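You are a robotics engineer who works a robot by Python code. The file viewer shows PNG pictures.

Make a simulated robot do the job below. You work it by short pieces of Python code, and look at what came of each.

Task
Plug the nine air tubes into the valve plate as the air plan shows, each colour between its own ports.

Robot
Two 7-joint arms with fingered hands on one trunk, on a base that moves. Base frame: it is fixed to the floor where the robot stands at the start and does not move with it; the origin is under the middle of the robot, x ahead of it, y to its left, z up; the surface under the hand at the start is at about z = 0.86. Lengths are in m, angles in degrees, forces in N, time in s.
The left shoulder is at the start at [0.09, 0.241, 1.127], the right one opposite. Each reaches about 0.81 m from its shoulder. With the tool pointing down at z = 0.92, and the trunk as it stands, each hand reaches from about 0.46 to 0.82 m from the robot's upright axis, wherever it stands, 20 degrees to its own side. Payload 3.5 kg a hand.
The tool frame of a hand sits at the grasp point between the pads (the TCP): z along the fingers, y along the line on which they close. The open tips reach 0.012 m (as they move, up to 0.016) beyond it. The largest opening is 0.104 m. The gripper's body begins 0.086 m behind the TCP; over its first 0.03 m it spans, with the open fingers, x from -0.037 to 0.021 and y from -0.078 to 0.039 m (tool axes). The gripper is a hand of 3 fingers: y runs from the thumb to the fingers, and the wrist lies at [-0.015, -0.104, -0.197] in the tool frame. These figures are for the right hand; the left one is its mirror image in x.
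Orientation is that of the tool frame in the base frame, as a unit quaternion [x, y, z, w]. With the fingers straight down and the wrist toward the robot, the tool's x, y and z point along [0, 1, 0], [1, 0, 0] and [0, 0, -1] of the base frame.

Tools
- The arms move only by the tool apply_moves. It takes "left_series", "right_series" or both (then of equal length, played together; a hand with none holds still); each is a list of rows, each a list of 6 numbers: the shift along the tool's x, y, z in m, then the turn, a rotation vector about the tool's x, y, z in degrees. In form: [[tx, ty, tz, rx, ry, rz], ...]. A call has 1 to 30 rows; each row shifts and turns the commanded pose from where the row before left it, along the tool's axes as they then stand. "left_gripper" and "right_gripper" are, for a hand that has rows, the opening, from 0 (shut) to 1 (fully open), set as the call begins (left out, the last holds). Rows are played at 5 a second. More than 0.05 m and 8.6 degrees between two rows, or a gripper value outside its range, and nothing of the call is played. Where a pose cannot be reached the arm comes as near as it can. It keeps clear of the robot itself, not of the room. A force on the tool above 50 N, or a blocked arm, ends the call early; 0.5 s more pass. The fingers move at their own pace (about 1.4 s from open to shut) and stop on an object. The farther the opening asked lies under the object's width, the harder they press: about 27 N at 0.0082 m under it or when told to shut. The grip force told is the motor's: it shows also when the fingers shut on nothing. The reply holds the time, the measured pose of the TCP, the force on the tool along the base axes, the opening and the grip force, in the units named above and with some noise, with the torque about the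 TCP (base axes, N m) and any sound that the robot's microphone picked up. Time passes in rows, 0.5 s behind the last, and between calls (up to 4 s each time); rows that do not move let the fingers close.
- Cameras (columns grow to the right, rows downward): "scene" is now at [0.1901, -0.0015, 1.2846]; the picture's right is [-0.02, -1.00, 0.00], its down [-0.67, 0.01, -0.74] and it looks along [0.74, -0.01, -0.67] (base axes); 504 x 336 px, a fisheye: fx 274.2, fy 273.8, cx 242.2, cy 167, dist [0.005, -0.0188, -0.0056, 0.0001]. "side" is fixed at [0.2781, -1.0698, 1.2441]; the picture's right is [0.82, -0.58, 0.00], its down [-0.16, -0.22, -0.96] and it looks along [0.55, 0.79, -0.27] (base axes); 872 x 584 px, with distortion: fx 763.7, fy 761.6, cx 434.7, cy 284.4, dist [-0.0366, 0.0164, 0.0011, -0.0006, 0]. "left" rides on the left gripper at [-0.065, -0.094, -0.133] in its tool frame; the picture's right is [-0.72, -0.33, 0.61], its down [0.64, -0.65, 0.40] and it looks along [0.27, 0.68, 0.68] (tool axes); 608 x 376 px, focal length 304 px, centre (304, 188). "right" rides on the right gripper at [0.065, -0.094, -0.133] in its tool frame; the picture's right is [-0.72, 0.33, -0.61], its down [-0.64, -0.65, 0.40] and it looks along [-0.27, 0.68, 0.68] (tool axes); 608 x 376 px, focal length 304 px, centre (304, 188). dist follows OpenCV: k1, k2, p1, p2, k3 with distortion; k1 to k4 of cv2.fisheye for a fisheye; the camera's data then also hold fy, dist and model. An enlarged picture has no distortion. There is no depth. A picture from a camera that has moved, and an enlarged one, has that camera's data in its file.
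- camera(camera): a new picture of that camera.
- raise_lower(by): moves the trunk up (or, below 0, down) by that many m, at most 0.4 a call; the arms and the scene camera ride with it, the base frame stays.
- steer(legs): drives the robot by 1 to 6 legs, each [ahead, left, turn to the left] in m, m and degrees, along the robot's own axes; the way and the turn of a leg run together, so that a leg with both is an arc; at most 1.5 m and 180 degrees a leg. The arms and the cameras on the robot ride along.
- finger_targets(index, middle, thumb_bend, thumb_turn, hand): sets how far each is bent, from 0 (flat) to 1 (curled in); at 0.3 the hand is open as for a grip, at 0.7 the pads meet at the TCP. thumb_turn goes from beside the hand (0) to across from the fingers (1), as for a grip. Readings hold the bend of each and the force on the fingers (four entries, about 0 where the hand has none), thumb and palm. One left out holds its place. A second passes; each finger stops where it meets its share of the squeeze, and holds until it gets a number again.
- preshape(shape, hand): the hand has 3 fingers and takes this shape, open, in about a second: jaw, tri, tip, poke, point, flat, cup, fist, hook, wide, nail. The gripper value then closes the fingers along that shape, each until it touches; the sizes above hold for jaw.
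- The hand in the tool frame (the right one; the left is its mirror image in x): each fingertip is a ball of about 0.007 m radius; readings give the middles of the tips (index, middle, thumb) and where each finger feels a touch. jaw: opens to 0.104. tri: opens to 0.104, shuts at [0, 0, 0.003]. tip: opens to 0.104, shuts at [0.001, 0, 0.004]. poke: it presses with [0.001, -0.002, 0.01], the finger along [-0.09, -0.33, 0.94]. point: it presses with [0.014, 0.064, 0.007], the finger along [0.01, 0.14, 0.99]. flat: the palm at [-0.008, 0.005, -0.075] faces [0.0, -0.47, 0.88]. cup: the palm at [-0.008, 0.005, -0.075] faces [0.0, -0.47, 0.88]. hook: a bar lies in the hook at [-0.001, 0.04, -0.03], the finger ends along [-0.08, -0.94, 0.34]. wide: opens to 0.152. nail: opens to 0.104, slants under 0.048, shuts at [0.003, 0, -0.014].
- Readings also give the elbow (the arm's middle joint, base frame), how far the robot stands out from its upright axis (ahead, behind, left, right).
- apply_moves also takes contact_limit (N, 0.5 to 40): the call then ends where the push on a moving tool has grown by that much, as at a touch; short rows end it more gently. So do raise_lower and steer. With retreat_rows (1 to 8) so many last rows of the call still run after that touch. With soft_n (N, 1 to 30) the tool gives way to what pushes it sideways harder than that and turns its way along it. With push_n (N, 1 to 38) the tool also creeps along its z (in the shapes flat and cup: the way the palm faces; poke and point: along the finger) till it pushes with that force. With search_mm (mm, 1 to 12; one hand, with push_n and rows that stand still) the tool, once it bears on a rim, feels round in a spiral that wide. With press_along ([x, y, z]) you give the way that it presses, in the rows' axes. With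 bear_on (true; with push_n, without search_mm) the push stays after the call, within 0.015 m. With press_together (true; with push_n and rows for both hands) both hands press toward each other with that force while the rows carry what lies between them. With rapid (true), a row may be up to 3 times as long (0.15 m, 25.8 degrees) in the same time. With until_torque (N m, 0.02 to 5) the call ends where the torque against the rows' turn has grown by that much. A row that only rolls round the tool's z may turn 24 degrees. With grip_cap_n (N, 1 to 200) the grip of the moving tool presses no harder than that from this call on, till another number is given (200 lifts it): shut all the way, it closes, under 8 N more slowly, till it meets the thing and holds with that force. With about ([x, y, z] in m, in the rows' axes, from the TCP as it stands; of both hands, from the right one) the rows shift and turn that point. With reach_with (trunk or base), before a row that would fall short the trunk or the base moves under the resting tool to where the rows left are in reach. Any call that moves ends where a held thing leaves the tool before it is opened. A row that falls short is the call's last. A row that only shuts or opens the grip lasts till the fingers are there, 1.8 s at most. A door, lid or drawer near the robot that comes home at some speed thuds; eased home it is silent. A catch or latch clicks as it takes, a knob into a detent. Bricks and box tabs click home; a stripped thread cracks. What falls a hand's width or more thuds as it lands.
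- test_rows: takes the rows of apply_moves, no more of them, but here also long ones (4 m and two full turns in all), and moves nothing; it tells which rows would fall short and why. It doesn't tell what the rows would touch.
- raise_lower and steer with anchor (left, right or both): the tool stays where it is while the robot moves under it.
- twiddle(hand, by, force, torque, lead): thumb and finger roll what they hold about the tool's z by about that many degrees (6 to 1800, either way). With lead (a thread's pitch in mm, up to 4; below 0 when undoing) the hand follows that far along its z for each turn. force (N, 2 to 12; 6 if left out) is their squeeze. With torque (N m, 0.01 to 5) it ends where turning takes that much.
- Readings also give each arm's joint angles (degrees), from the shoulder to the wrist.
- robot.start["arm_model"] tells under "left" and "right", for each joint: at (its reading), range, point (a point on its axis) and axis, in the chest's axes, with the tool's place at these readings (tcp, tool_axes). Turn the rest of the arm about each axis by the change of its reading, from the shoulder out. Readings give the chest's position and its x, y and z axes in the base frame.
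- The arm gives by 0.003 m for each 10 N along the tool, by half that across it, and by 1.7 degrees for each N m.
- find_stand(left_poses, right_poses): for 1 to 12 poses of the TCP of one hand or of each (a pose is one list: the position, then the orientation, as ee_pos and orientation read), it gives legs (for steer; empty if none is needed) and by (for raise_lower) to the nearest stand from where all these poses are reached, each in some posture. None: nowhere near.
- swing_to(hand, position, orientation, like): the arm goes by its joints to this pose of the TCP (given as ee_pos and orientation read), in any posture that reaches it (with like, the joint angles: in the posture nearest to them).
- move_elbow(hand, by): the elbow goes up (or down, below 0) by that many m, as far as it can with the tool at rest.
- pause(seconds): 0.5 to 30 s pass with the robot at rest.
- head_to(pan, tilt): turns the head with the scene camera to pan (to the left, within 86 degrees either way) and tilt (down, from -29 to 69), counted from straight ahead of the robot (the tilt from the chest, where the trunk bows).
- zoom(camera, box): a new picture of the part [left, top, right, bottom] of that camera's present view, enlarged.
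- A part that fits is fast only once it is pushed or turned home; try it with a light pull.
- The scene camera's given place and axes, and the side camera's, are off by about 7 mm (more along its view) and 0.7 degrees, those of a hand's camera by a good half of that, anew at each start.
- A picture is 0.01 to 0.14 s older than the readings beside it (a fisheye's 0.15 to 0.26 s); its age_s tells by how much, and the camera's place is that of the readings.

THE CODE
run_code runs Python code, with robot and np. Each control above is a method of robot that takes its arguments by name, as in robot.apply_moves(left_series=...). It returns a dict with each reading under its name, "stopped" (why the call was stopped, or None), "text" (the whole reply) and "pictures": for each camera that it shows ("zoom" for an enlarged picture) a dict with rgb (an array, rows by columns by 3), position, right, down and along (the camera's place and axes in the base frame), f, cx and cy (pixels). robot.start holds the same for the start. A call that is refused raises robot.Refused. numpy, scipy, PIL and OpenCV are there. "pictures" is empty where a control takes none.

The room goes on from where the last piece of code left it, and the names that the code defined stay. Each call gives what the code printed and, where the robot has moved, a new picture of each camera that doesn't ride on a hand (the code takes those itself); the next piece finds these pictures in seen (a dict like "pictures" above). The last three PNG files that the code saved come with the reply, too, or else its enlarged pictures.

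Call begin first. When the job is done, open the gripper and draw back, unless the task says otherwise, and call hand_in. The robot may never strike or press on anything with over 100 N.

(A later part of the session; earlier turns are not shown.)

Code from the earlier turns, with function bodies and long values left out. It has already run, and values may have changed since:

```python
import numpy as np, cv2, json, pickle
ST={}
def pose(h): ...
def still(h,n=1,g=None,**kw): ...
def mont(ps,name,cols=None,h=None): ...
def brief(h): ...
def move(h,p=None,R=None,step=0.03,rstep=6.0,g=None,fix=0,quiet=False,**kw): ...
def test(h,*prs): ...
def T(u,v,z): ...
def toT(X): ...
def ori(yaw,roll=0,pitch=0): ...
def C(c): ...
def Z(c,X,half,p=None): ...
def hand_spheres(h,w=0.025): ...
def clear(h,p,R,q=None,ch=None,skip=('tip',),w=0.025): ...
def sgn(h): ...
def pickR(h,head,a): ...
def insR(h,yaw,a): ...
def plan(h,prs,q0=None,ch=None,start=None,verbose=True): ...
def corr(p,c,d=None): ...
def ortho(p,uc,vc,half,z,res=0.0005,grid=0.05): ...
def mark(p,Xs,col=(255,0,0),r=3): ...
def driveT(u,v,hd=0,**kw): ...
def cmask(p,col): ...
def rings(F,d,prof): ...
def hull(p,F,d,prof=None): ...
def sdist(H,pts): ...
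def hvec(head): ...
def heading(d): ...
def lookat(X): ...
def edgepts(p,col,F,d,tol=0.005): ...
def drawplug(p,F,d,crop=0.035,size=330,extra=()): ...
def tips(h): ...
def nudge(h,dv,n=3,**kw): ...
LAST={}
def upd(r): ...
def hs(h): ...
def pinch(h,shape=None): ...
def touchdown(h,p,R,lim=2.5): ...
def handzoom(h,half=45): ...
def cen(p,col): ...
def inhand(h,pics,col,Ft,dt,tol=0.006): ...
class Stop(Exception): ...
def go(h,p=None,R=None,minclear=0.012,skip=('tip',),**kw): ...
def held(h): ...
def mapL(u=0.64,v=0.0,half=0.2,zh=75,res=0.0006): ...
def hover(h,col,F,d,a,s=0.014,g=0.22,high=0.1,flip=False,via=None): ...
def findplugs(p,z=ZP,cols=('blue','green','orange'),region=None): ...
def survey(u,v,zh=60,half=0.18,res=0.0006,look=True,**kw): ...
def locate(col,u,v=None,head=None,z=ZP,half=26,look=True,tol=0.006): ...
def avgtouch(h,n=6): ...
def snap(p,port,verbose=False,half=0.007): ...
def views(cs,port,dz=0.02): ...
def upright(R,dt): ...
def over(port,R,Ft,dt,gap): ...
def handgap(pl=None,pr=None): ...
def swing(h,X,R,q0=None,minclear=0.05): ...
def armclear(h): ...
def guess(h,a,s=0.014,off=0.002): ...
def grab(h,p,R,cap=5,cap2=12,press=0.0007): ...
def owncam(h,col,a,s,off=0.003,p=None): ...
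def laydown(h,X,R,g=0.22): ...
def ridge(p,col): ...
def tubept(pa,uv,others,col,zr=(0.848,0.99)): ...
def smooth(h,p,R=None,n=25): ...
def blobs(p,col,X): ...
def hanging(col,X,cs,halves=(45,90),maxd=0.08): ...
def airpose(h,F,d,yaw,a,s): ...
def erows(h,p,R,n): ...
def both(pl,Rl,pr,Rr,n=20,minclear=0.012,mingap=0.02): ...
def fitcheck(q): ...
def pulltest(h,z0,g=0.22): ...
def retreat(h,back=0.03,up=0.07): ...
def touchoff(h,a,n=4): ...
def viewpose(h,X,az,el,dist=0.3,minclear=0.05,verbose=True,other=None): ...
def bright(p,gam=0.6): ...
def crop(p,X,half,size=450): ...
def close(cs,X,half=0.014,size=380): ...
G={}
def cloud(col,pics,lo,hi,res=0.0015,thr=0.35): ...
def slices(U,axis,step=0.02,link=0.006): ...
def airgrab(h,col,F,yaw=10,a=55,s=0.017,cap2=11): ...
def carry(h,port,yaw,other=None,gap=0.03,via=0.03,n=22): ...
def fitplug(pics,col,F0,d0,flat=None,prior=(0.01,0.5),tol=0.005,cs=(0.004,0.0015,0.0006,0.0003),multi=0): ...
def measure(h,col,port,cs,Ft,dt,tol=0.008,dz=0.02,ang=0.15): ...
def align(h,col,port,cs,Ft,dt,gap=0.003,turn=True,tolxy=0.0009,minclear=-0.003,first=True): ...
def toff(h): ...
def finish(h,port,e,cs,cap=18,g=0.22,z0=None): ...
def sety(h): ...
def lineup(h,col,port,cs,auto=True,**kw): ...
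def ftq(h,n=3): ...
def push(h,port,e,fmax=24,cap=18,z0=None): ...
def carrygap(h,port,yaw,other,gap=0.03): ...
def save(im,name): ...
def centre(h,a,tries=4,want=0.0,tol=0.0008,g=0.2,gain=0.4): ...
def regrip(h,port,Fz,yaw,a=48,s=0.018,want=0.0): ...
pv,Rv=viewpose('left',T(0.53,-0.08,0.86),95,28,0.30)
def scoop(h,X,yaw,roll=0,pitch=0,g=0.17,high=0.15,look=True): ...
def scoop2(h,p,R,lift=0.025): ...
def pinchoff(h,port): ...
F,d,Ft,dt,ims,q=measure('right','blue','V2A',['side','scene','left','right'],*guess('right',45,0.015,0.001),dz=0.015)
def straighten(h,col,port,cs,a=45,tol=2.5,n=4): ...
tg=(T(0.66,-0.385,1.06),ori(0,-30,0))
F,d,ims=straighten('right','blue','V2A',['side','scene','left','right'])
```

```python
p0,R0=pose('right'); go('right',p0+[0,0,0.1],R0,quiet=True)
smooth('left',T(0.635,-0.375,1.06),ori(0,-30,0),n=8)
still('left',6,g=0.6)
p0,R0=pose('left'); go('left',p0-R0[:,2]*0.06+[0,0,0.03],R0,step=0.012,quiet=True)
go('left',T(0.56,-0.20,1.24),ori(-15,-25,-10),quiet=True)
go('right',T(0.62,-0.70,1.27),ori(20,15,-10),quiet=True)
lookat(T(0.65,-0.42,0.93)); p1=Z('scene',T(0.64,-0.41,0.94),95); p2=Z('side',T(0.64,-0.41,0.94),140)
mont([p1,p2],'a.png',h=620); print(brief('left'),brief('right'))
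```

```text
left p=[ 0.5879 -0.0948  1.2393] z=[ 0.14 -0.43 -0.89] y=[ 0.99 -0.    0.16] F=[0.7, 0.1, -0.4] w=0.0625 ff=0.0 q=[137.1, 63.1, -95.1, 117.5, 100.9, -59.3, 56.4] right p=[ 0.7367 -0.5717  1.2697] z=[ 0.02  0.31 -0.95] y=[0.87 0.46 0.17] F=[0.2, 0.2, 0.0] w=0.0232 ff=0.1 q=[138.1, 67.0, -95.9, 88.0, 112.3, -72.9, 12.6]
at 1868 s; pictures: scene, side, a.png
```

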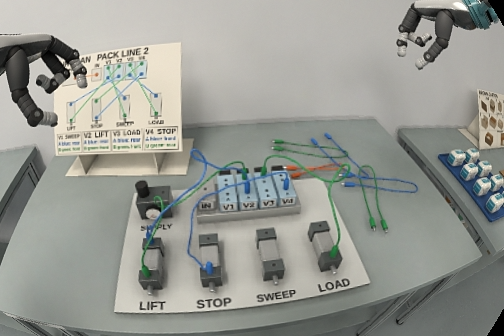

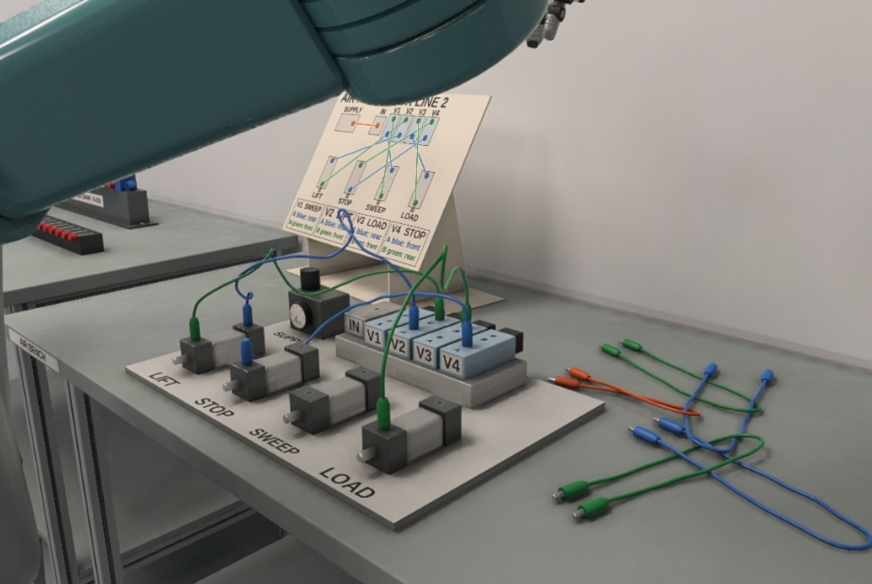

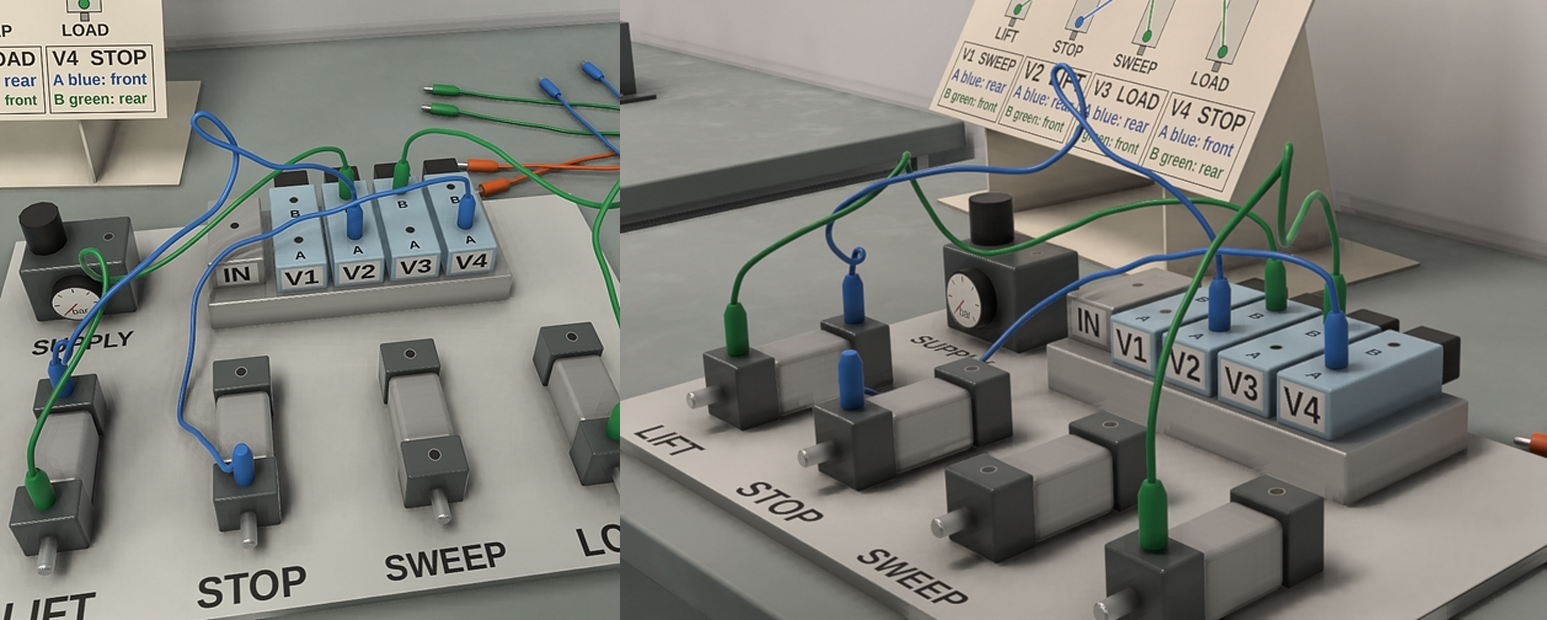

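```python
driveT(0.10,-0.66)
Xc=T(0.80,-0.78,0.86); lookat(Xc)
print(brief('left'),brief('right'))
p1=Z('scene',Xc,85); p2=Z('side',Xc,200)
save(ortho(p1,0.80,-0.79,0.25,0.856,0.0005),'a.png'); save(p2,'b.png')
```

```text
base [ 0.0965 -0.6553] 0.3
left p=[ 0.6408 -0.3762  1.2393] z=[ 0.14 -0.43 -0.89] y=[0.99 0.   0.16] F=[-0.9, 0.0, 0.4] w=0.0625 ff=0.0 q=[137.1, 63.1, -95.1, 117.5, 100.9, -59.3, 56.4] right p=[ 0.7887 -0.8546  1.2695] z=[ 0.02  0.31 -0.95] y=[0.87 0.46 0.17] F=[0.4, 0.8, -0.4] w=0.0232 ff=0.1 q=[138.0, 66.9, -95.9, 87.9, 112.3, -72.9, 12.6]
at 1872 s; pictures: scene, side, a.png, b.png
```

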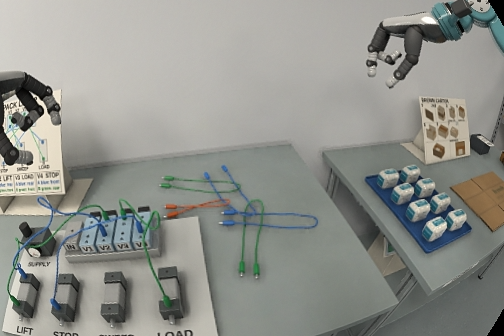

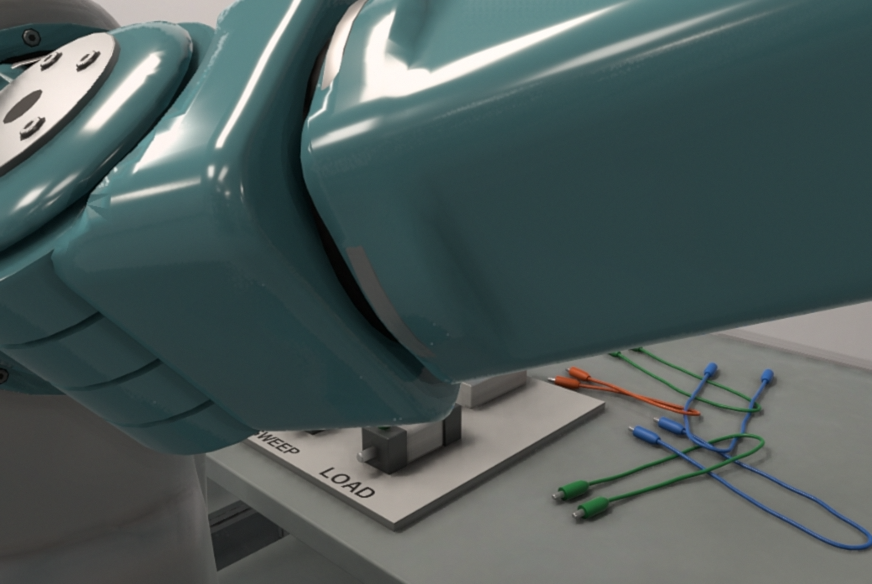

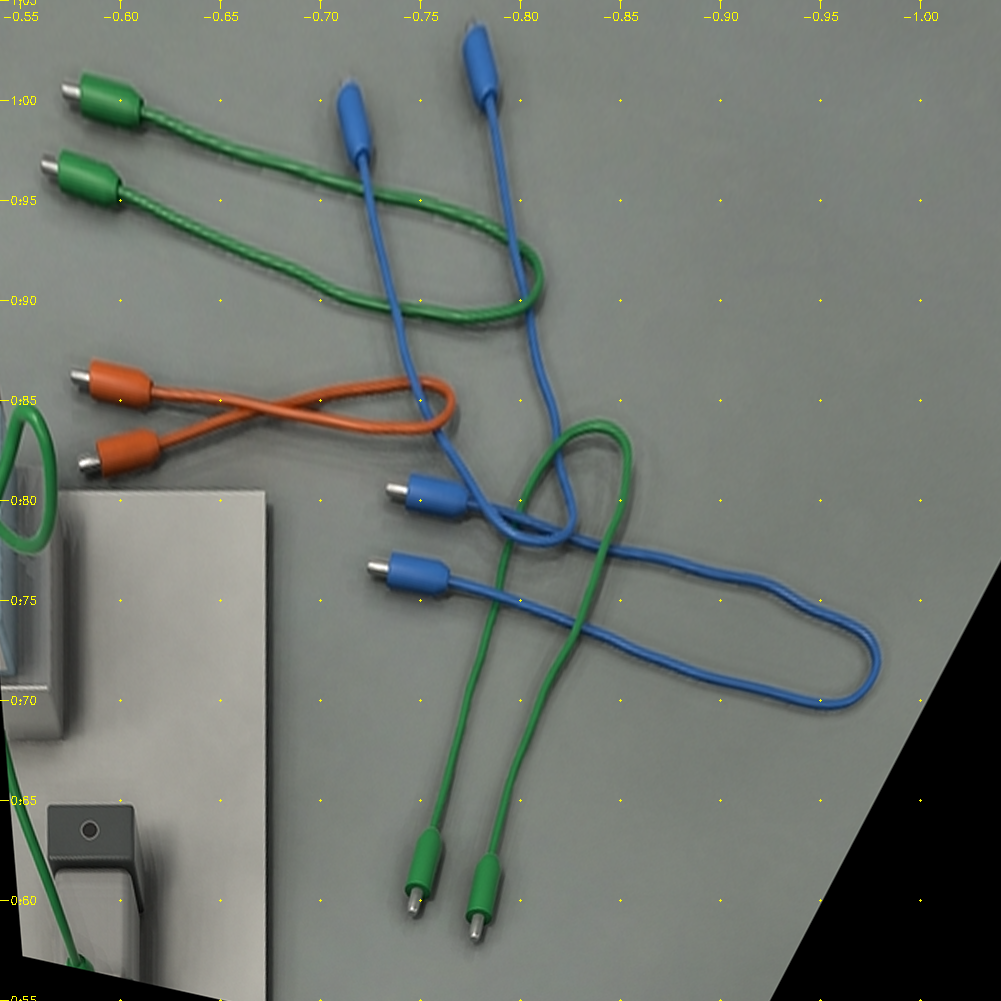

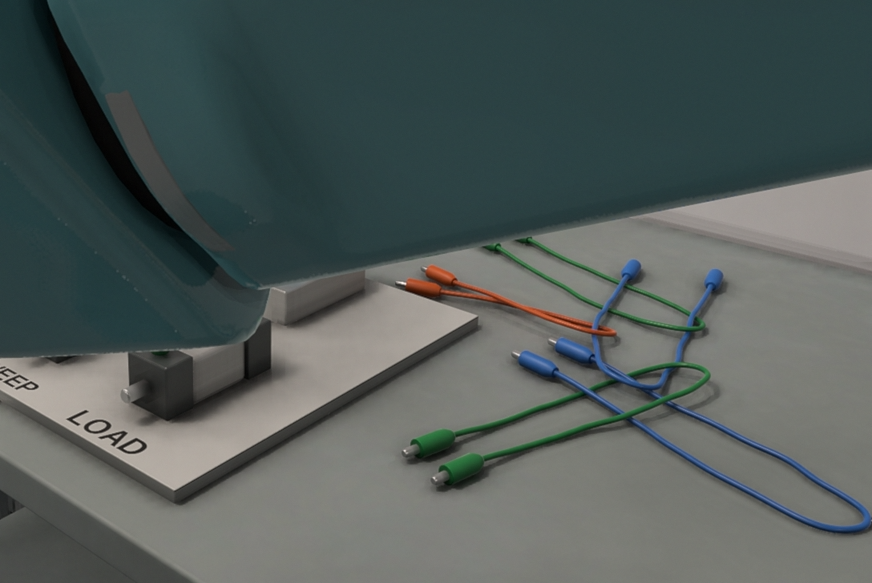

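```python
Xc=T(0.76,-0.87,0.86); p1=Z('scene',Xc,52); p2=Z('side',Xc,140)
U=cloud('blue',[p1,p2],(0.68,-1.0,0.844),(0.82,-0.76,0.885),res=0.001,thr=0.3); slices(U,1,0.015)
print()
Xc=T(0.74,-0.80,0.86); p1=Z('scene',Xc,52); p2=Z('side',Xc,140)
U=cloud('green',[p1,p2],(0.63,-0.87,0.844),(0.85,-0.74,0.885),res=0.001,thr=0.3); slices(U,0,0.015)
mont([p1,p2],'a.png',h=560)
```

```text
0.710 -0.975 0.852(6) ; 0.736 -0.975 0.852(21)
0.694 -0.961 0.884(3) ; 0.701 -0.960 0.852(11) ; 0.741 -0.960 0.854(24)
0.703 -0.945 0.852(17) ; 0.747 -0.945 0.855(26)
0.705 -0.930 0.853(19) ; 0.755 -0.930 0.855(27)
0.709 -0.915 0.853(17) ; 0.763 -0.915 0.853(16)
0.713 -0.900 0.853(18) ; 0.766 -0.900 0.853(16)
0.717 -0.885 0.853(20) ; 0.770 -0.885 0.853(19)
0.723 -0.870 0.854(21) ; 0.775 -0.870 0.853(16)
0.728 -0.855 0.855(26) ; 0.777 -0.855 0.853(16)
0.786 -0.840 0.849(9) ; 0.735 -0.840 0.854(21) ; 0.755 -0.840 0.876(7)
0.789 -0.825 0.856(25) ; 0.751 -0.825 0.846(4) ; 0.736 -0.824 0.858(7)
0.745 -0.810 0.855(25) ; 0.780 -0.810 0.860(34)
0.750 -0.795 0.856(25) ; 0.779 -0.795 0.863(41)
0.792 -0.780 0.861(41) ; 0.754 -0.780 0.857(23)
0.755 -0.765 0.861(36) ; 0.797 -0.765 0.860(38)

0.630 -0.753 0.854(17) ; 0.631 -0.787 0.855(4) ; 0.631 -0.786 0.877(4)
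0.645 -0.759 0.855(4) ; 0.645 -0.791 0.854(3) ; 0.645 -0.790 0.876(5)
0.660 -0.763 0.853(5) ; 0.660 -0.795 0.852(4) ; 0.660 -0.796 0.879(5)
0.675 -0.767 0.852(5) ; 0.675 -0.802 0.879(4) ; 0.675 -0.800 0.852(5)
0.690 -0.771 0.852(6) ; 0.690 -0.806 0.852(6) ; 0.690 -0.808 0.881(7)
0.705 -0.774 0.852(5) ; 0.705 -0.812 0.853(7) ; 0.706 -0.818 0.885(1)
0.720 -0.779 0.852(6) ; 0.720 -0.822 0.885(1) ; 0.720 -0.819 0.855(7)
0.735 -0.783 0.851(6) ; 0.735 -0.828 0.856(6)
0.750 -0.788 0.851(6) ; 0.750 -0.833 0.857(7) ; 0.751 -0.832 0.885(0)
0.765 -0.791 0.852(3) ; 0.765 -0.838 0.859(7) ; 0.764 -0.838 0.885(0)
0.780 -0.794 0.851(5) ; 0.780 -0.844 0.860(6) ; 0.780 -0.843 0.884(3)
0.795 -0.849 0.862(7) ; 0.795 -0.846 0.878(3)
0.810 -0.805 0.853(7) ; 0.810 -0.849 0.867(14)
0.825 -0.817 0.857(9) ; 0.825 -0.845 0.863(8)
0.840 -0.842 0.854(7)
at 1872 s; pictures: a.png
```

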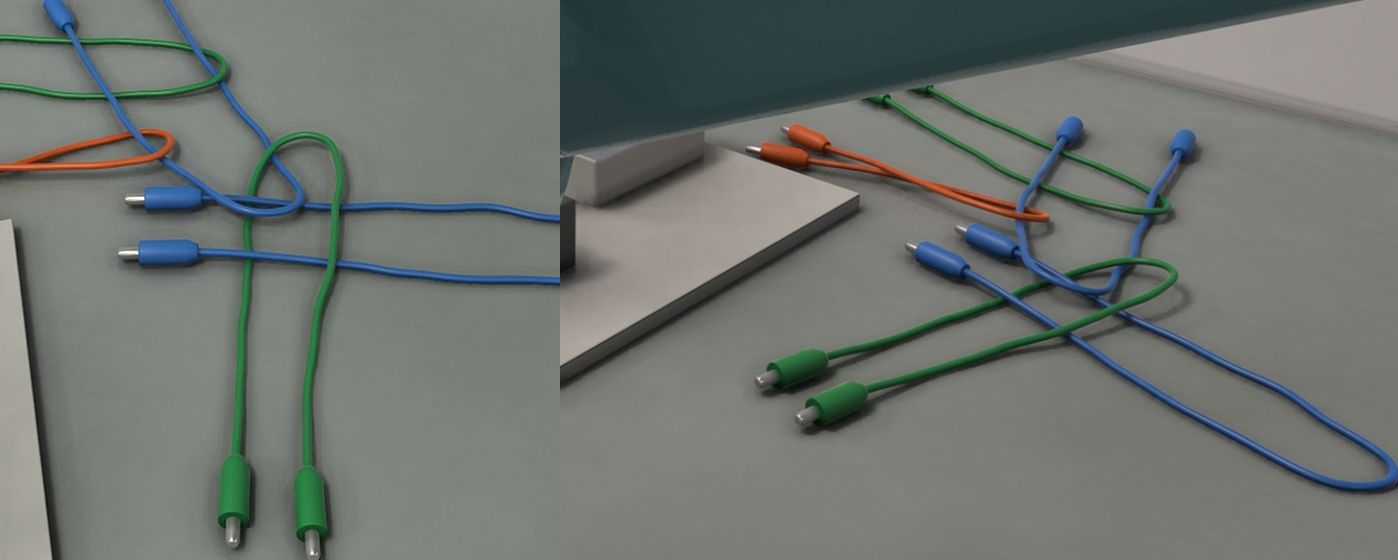

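```python
go('right',T(0.52,-0.86,1.15),ori(30,10,-10),quiet=True); upd(robot.move_elbow(hand='right',by=-0.15)); print(brief('right'),toT(ST['right_elbow']))
upd(robot.head_to(pan=-85,tilt=25)); p=C('scene')
Xs=np.array([0.2781,-1.0698,1.2441]); 
mont([mark(p,[Xs,Xs*[1,1,0]]),],'a.png',h=672)
print({k:ST[k] for k in ST if 'stand' in k or 'out' in k})
```

```text
right p=[ 0.6707 -0.7446  1.15  ] z=[ 0.02  0.24 -0.97] y=[0.77 0.62 0.17] F=[-0.6, 0.7, 0.2] w=0.0232 ff=0.1 q=[61.3, 50.3, -13.4, 131.2, 80.5, -96.2, 34.7] [ 0.3444 -1.1255  1.1036]
{'stands out': [0.523, 0.24, 0.563, 0.546], "left joints allow a turn about the tool's z of": [140.0, -160.0], "right joints allow a turn about the tool's z of": [170.0, -200.0], 'left hand out of reach, approached as far as the arm can': 'row 1', 'right hand out of reach, approached as far as the arm can': 'row 5 (row 5: the arm is stretched; short by 0.01 m and 0.0 degrees)'}
at 1878 s; pictures: scene, side, a.png
```

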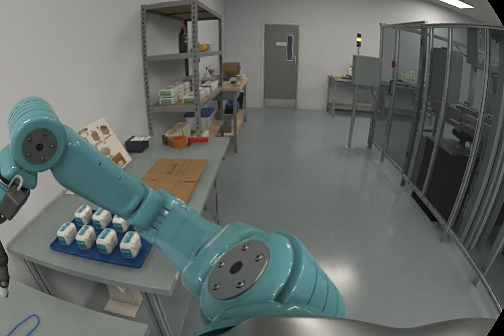

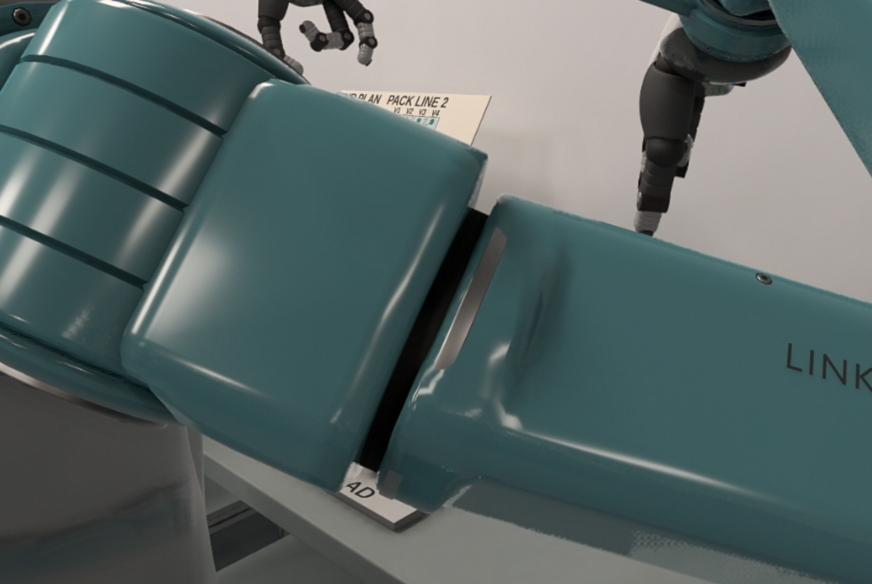

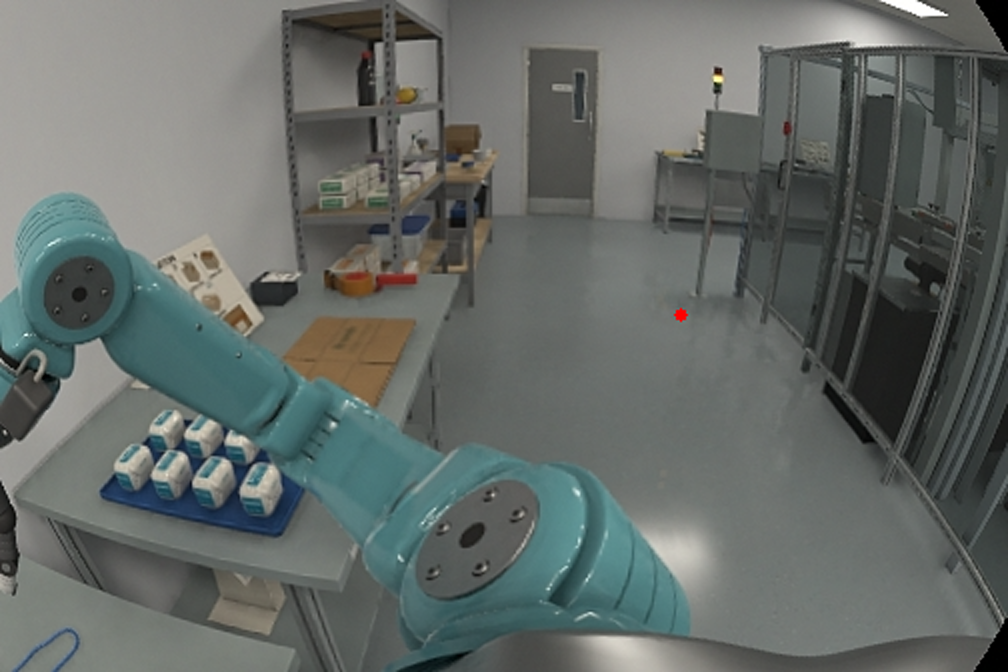

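```python
go('right',T(0.50,-0.90,1.24),ori(30,10,-10),quiet=True); print(toT(ST['right_elbow']))
go('left',T(0.56,-0.44,1.24),ori(-25,-10,-10),quiet=True)
driveT(0.10,-0.96)
X=T(0.753,-0.934,0.852); lookat(X)
p1=Z('scene',X,30)
save(ortho(p1,0.74,-0.92,0.09,0.852,0.0003,grid=0.02),'b.png')
p,R=scoop('left',X,-28,g=0.14)
mont([mark(Z('scene',X+[0,0,0.01],18),[X],r=2),mark(Z('left',X+[0,0,0.01],60),[X],r=3)],'a.png',h=400)
```

```text
[ 0.3315 -1.1505  1.1804]
base [ 0.1078 -0.9623] 0.6
every row is in reach (0.0095, 'mid', 'table') 0.349
left p=[ 0.9146 -0.7751  0.8627] z=[-0. -0. -1.] y=[ 0.96 -0.29 -0.  ] F=[-0.2, 0.3, -0.4] w=0.0157 ff=0.1 q=[90.5, 8.6, -109.8, 54.7, 78.2, -34.8, 29.6]
at 1891 s; pictures: scene, side, b.png, a.png
```

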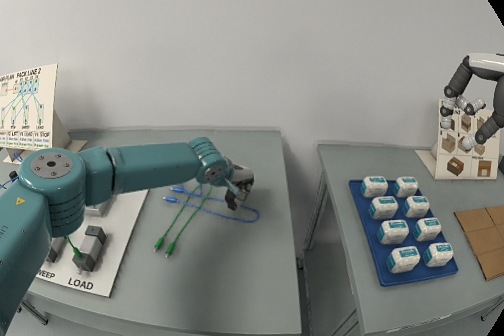

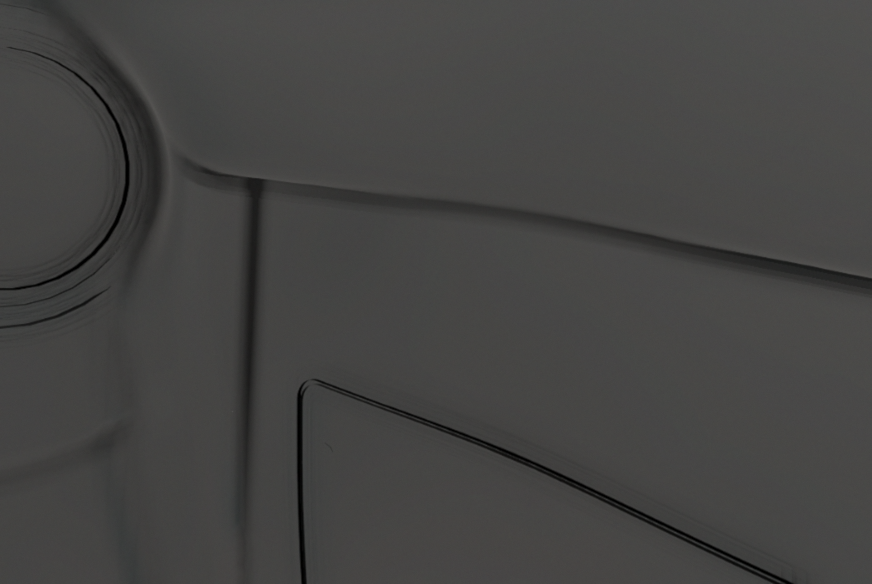

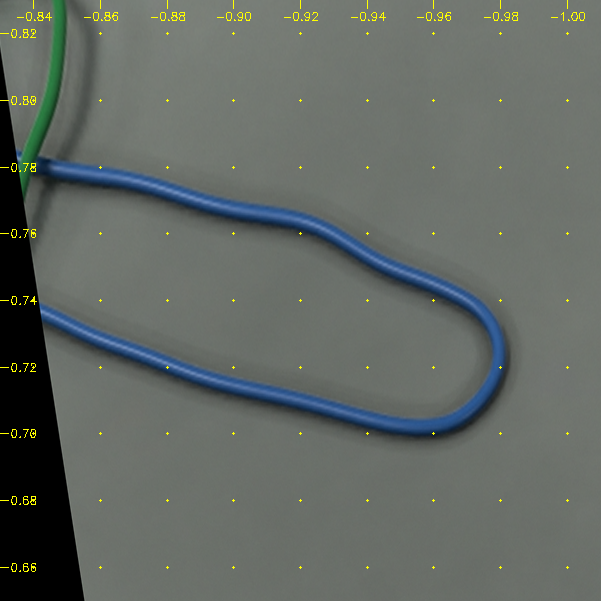

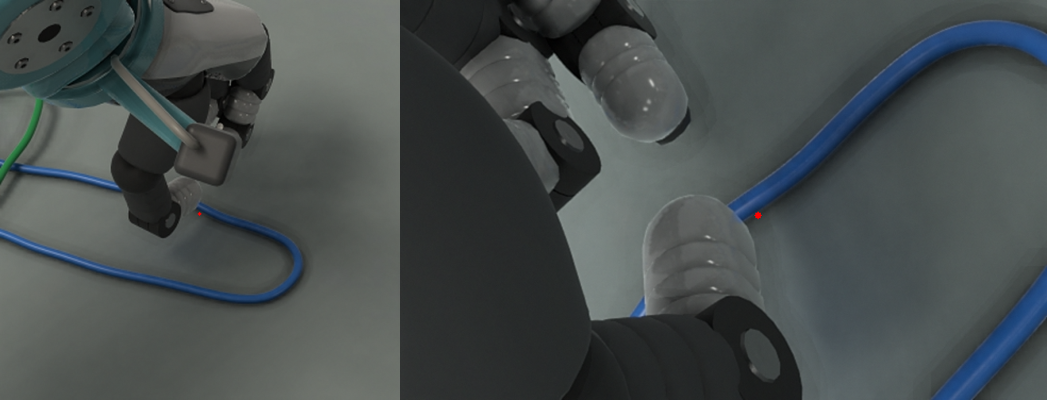

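```python
print(toT(ST['left_elbow']))
mont(scoop2('left',p+T(0.004,0,0),R,lift=0.02),'a.png',h=300)
```

```text
[ 0.4668 -0.7023  1.1545]
down True [0.8576 0.8581]
t=1898.2 w=0.0 ff=4.7 F=[0.4, 0.16, 2.85] ffs=[2.0, 0.1, 1.1] tips=[-0.0041, 0.0039, -0.0127],[-0.0032, -0.0088, -0.0141] touch=[[-0.0076, 0.0078, -0.0057], None, [0.0008, -0.0026, -0.0068]]
at 1901 s; pictures: scene, side, a.png
```

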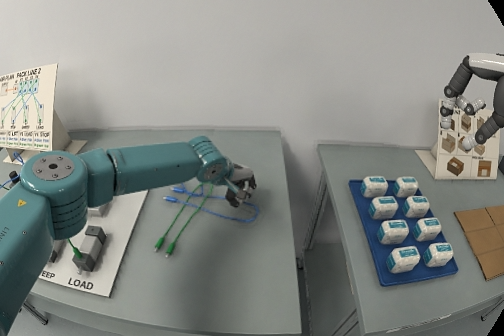

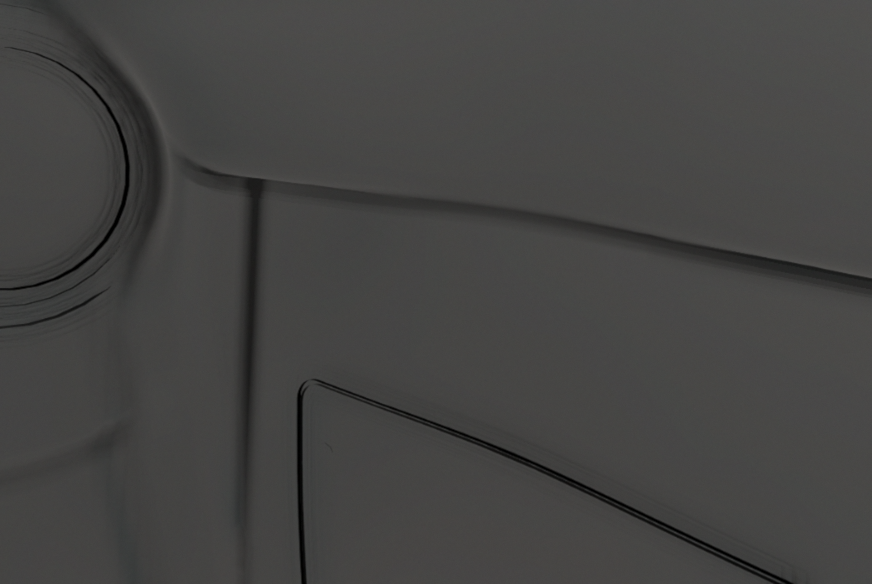

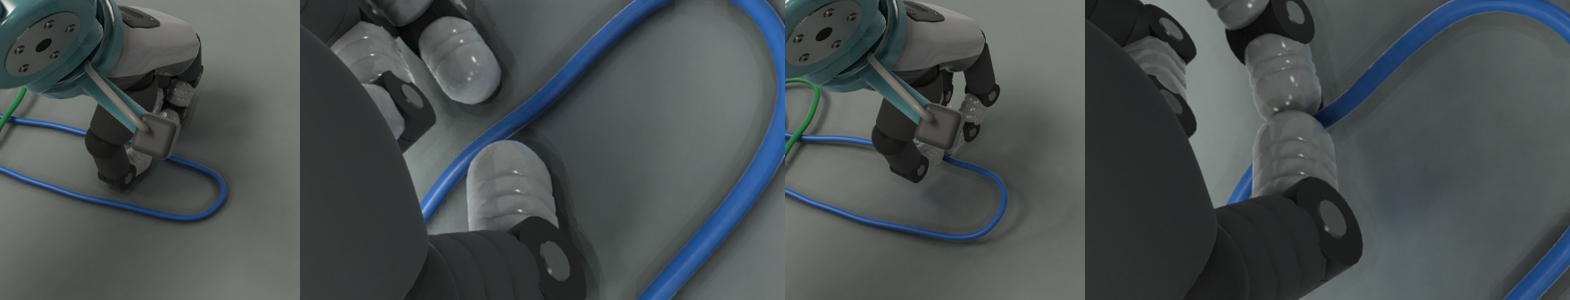

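```python
p0,R0=pose('left'); ims=[]
for k in (1,2):
    r=move('left',p0+T(-0.016,-0.06,0)*k+[0,0,-0.006],R0,step=0.005,contact_limit=4); print(brief('left'))
    ims.append(Z('scene',T(0.76,-0.88,0.86),62))
    if r['stopped']: break
mont(ims,'a.png',h=560)
```

```text
off left 0.0032 0.3 []
left p=[ 0.9157 -0.8373  0.8553] z=[-0. -0. -1.] y=[ 0.95 -0.3  -0.  ] F=[-0.4, 0.3, 0.0] w=0.0 ff=10.1 q=[87.7, -0.4, -107.8, 48.2, 73.9, -37.0, 33.8]
left p=[ 0.9059 -0.8983  0.8577] z=[-0. -0. -1.] y=[ 0.95 -0.3  -0.  ] F=[0.2, -0.4, 0.9] w=0.0 ff=9.8 q=[82.0, -8.2, -95.7, 42.9, 61.3, -44.0, 35.2]
at 1907 s; pictures: scene, side, a.png
```

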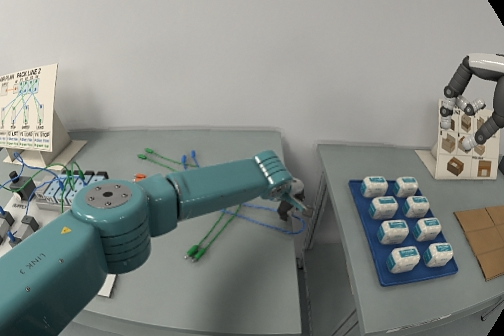

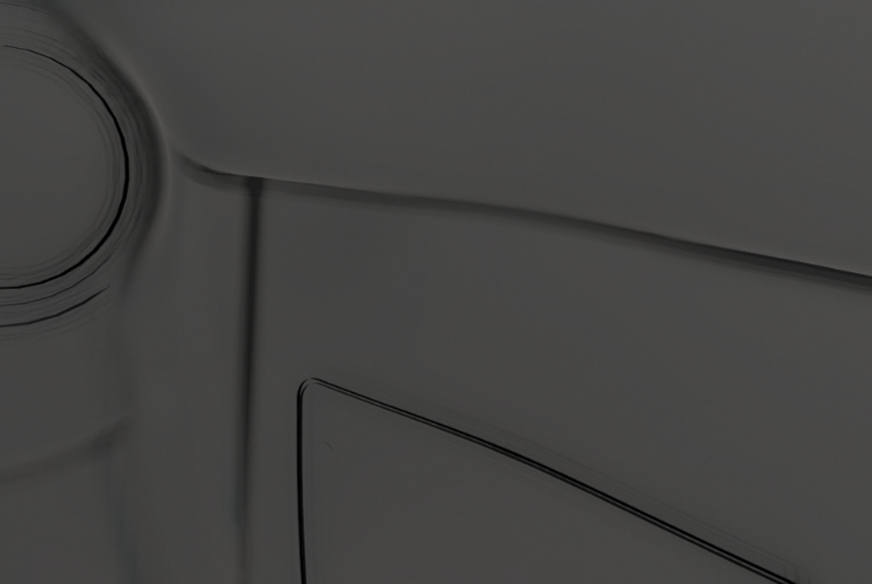

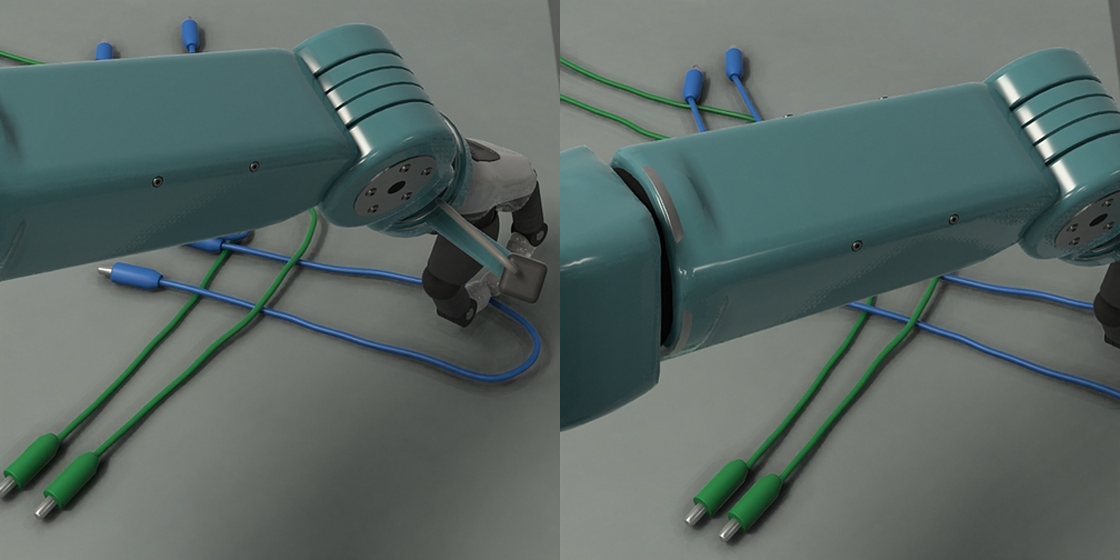

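```python
Xc=T(0.77,-0.90,0.86)
pv,Rv=viewpose('right',Xc,-160,28,0.36)
print(test('right',(pv,Rv)).split('\n')[0])
upd(robot.move_elbow(hand='left',by=-0.1)); print(toT(ST['left_elbow']))
mont([Z('scene',Xc,62),C('left')],'a.png',h=560)
```

```text
Traceback (most recent call last):
  File "code168", line 2, in <module>
    pv,Rv=viewpose('right',Xc,-160,28,0.36)
          ~~~~~~~~^^^^^^^^^^^^^^^^^^^^^^^^^
Stop: no view pose
at 1907 s; pictures: none, as the robot has not moved
```

```python
upd(robot.move_elbow(hand='left',by=0.1)); print(toT(ST['left_elbow']))
p0,R0=pose('left'); smooth('left',p0+T(0,0.015,0.075),R0,n=12)
mont([Z('scene',Xc,62),C('right'),C('left')],'a.png',h=420)
```

```text
[ 0.4502 -0.8272  1.186 ]
at 1913 s; pictures: scene, side, a.png
```

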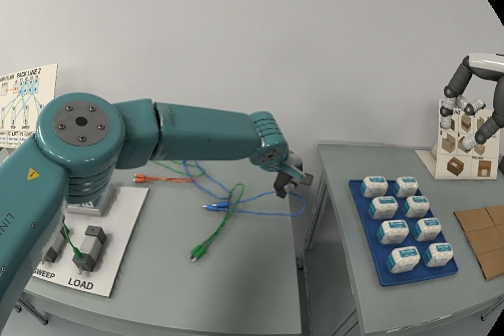

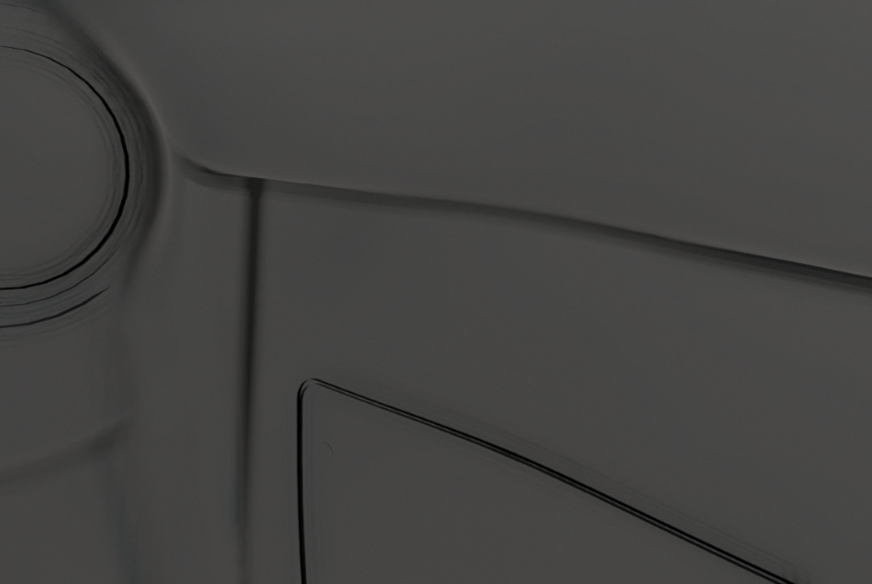

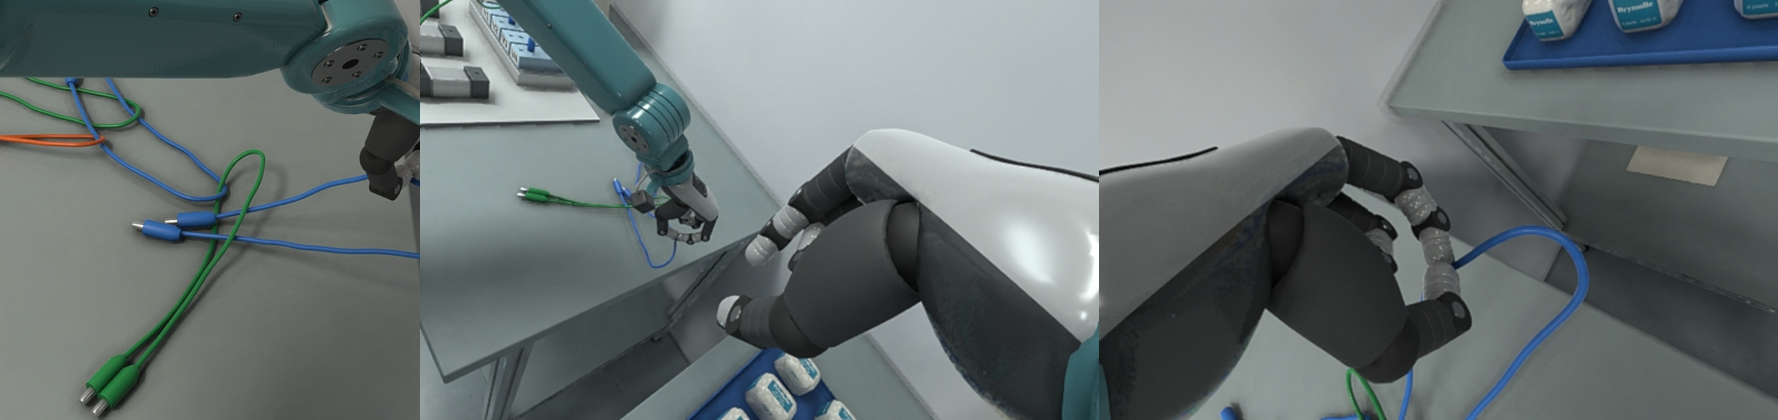

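```python
ims=[]
for w in [T(0.72,-0.99,1.00),T(0.715,-0.96,1.06),T(0.71,-0.94,1.11)]:
    smooth('left',w,R0,n=12); print(brief('left')); ims.append(Z('scene',T(0.73,-0.92,0.92),75))
mont(ims,'a.png',h=560)
```

```text
left p=[ 0.89   -0.839   1.0008] z=[-0. -0. -1.] y=[ 0.95 -0.3  -0.  ] F=[0.2, 0.1, -0.1] w=0.0 ff=10.1 q=[109.9, 6.7, -112.2, 69.6, 84.8, -44.9, 42.4]
left p=[ 0.883  -0.8084  1.0599] z=[ 0.  0. -1.] y=[ 0.95 -0.3   0.  ] F=[-0.4, -0.2, 0.1] w=0.0 ff=9.5 q=[115.2, 12.9, -108.2, 74.4, 88.4, -50.4, 38.2]
left p=[ 0.871  -0.7924  1.1079] z=[-0.  0. -1.] y=[ 0.96 -0.3  -0.  ] F=[-0.1, 0.5, 0.3] w=0.0 ff=9.8 q=[120.2, 16.3, -105.8, 76.2, 93.5, -55.0, 34.5]
at 1921 s; pictures: scene, side, a.png
```

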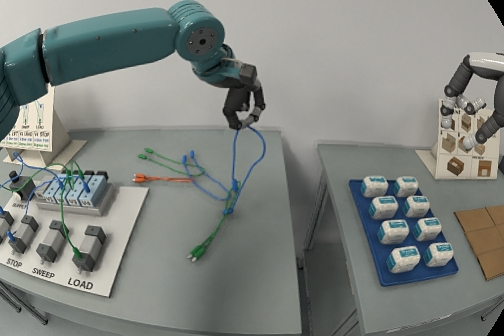

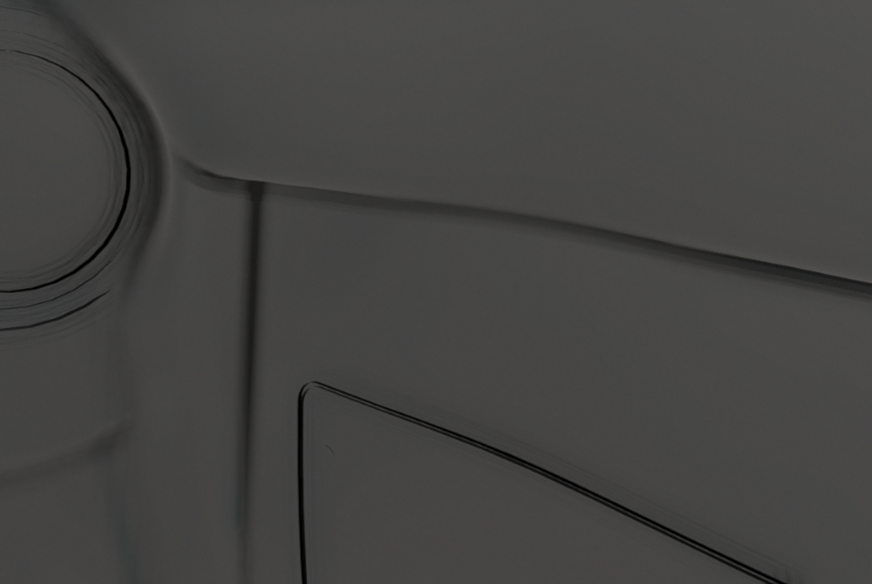

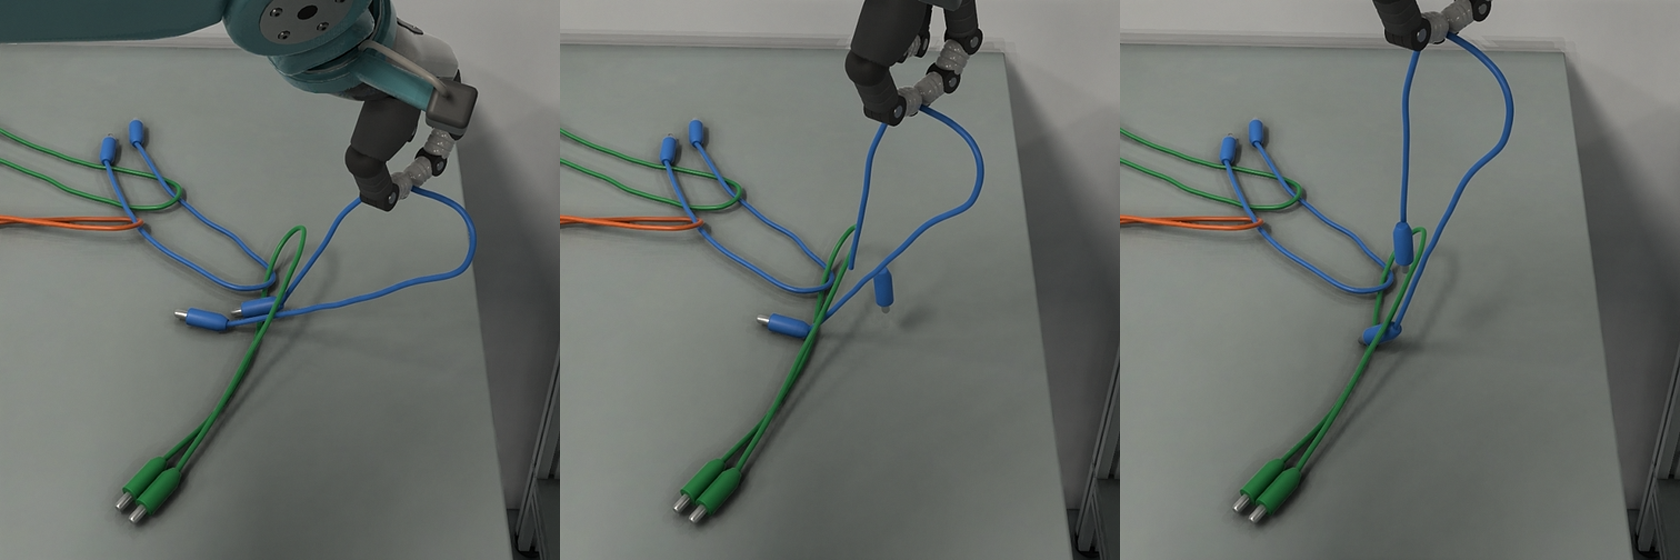

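```python
ims=[]
for w in [T(0.70,-0.97,1.15),T(0.69,-0.96,1.20),T(0.66,-0.92,1.28)]:
    smooth('left',w,ori(-35,-10,-5),n=12); print(brief('left')); ims.append(Z('scene',T(0.72,-0.92,0.94),75))
mont(ims,'a.png',h=560)
```

```text
left p=[ 0.868  -0.823   1.1519] z=[ 0.01 -0.19 -0.98] y=[ 0.91 -0.39  0.09] F=[0.3, 0.0, 0.0] w=0.0 ff=9.8 q=[119.1, 18.4, -98.7, 74.2, 102.5, -51.6, 25.7]
left p=[ 0.856  -0.8161  1.1993] z=[ 0.01 -0.19 -0.98] y=[ 0.91 -0.39  0.09] F=[-0.7, 0.7, -1.4] w=0.0 ff=9.8 q=[122.6, 19.2, -95.0, 72.6, 105.2, -57.6, 24.0]
left p=[ 0.8213 -0.7791  1.2805] z=[ 0.   -0.19 -0.98] y=[ 0.91 -0.4   0.08] F=[0.4, -0.2, -0.4] w=0.0 ff=9.6 q=[129.5, 23.9, -91.2, 71.7, 111.2, -67.4, 20.5]
at 1934 s; pictures: scene, side, a.png
```

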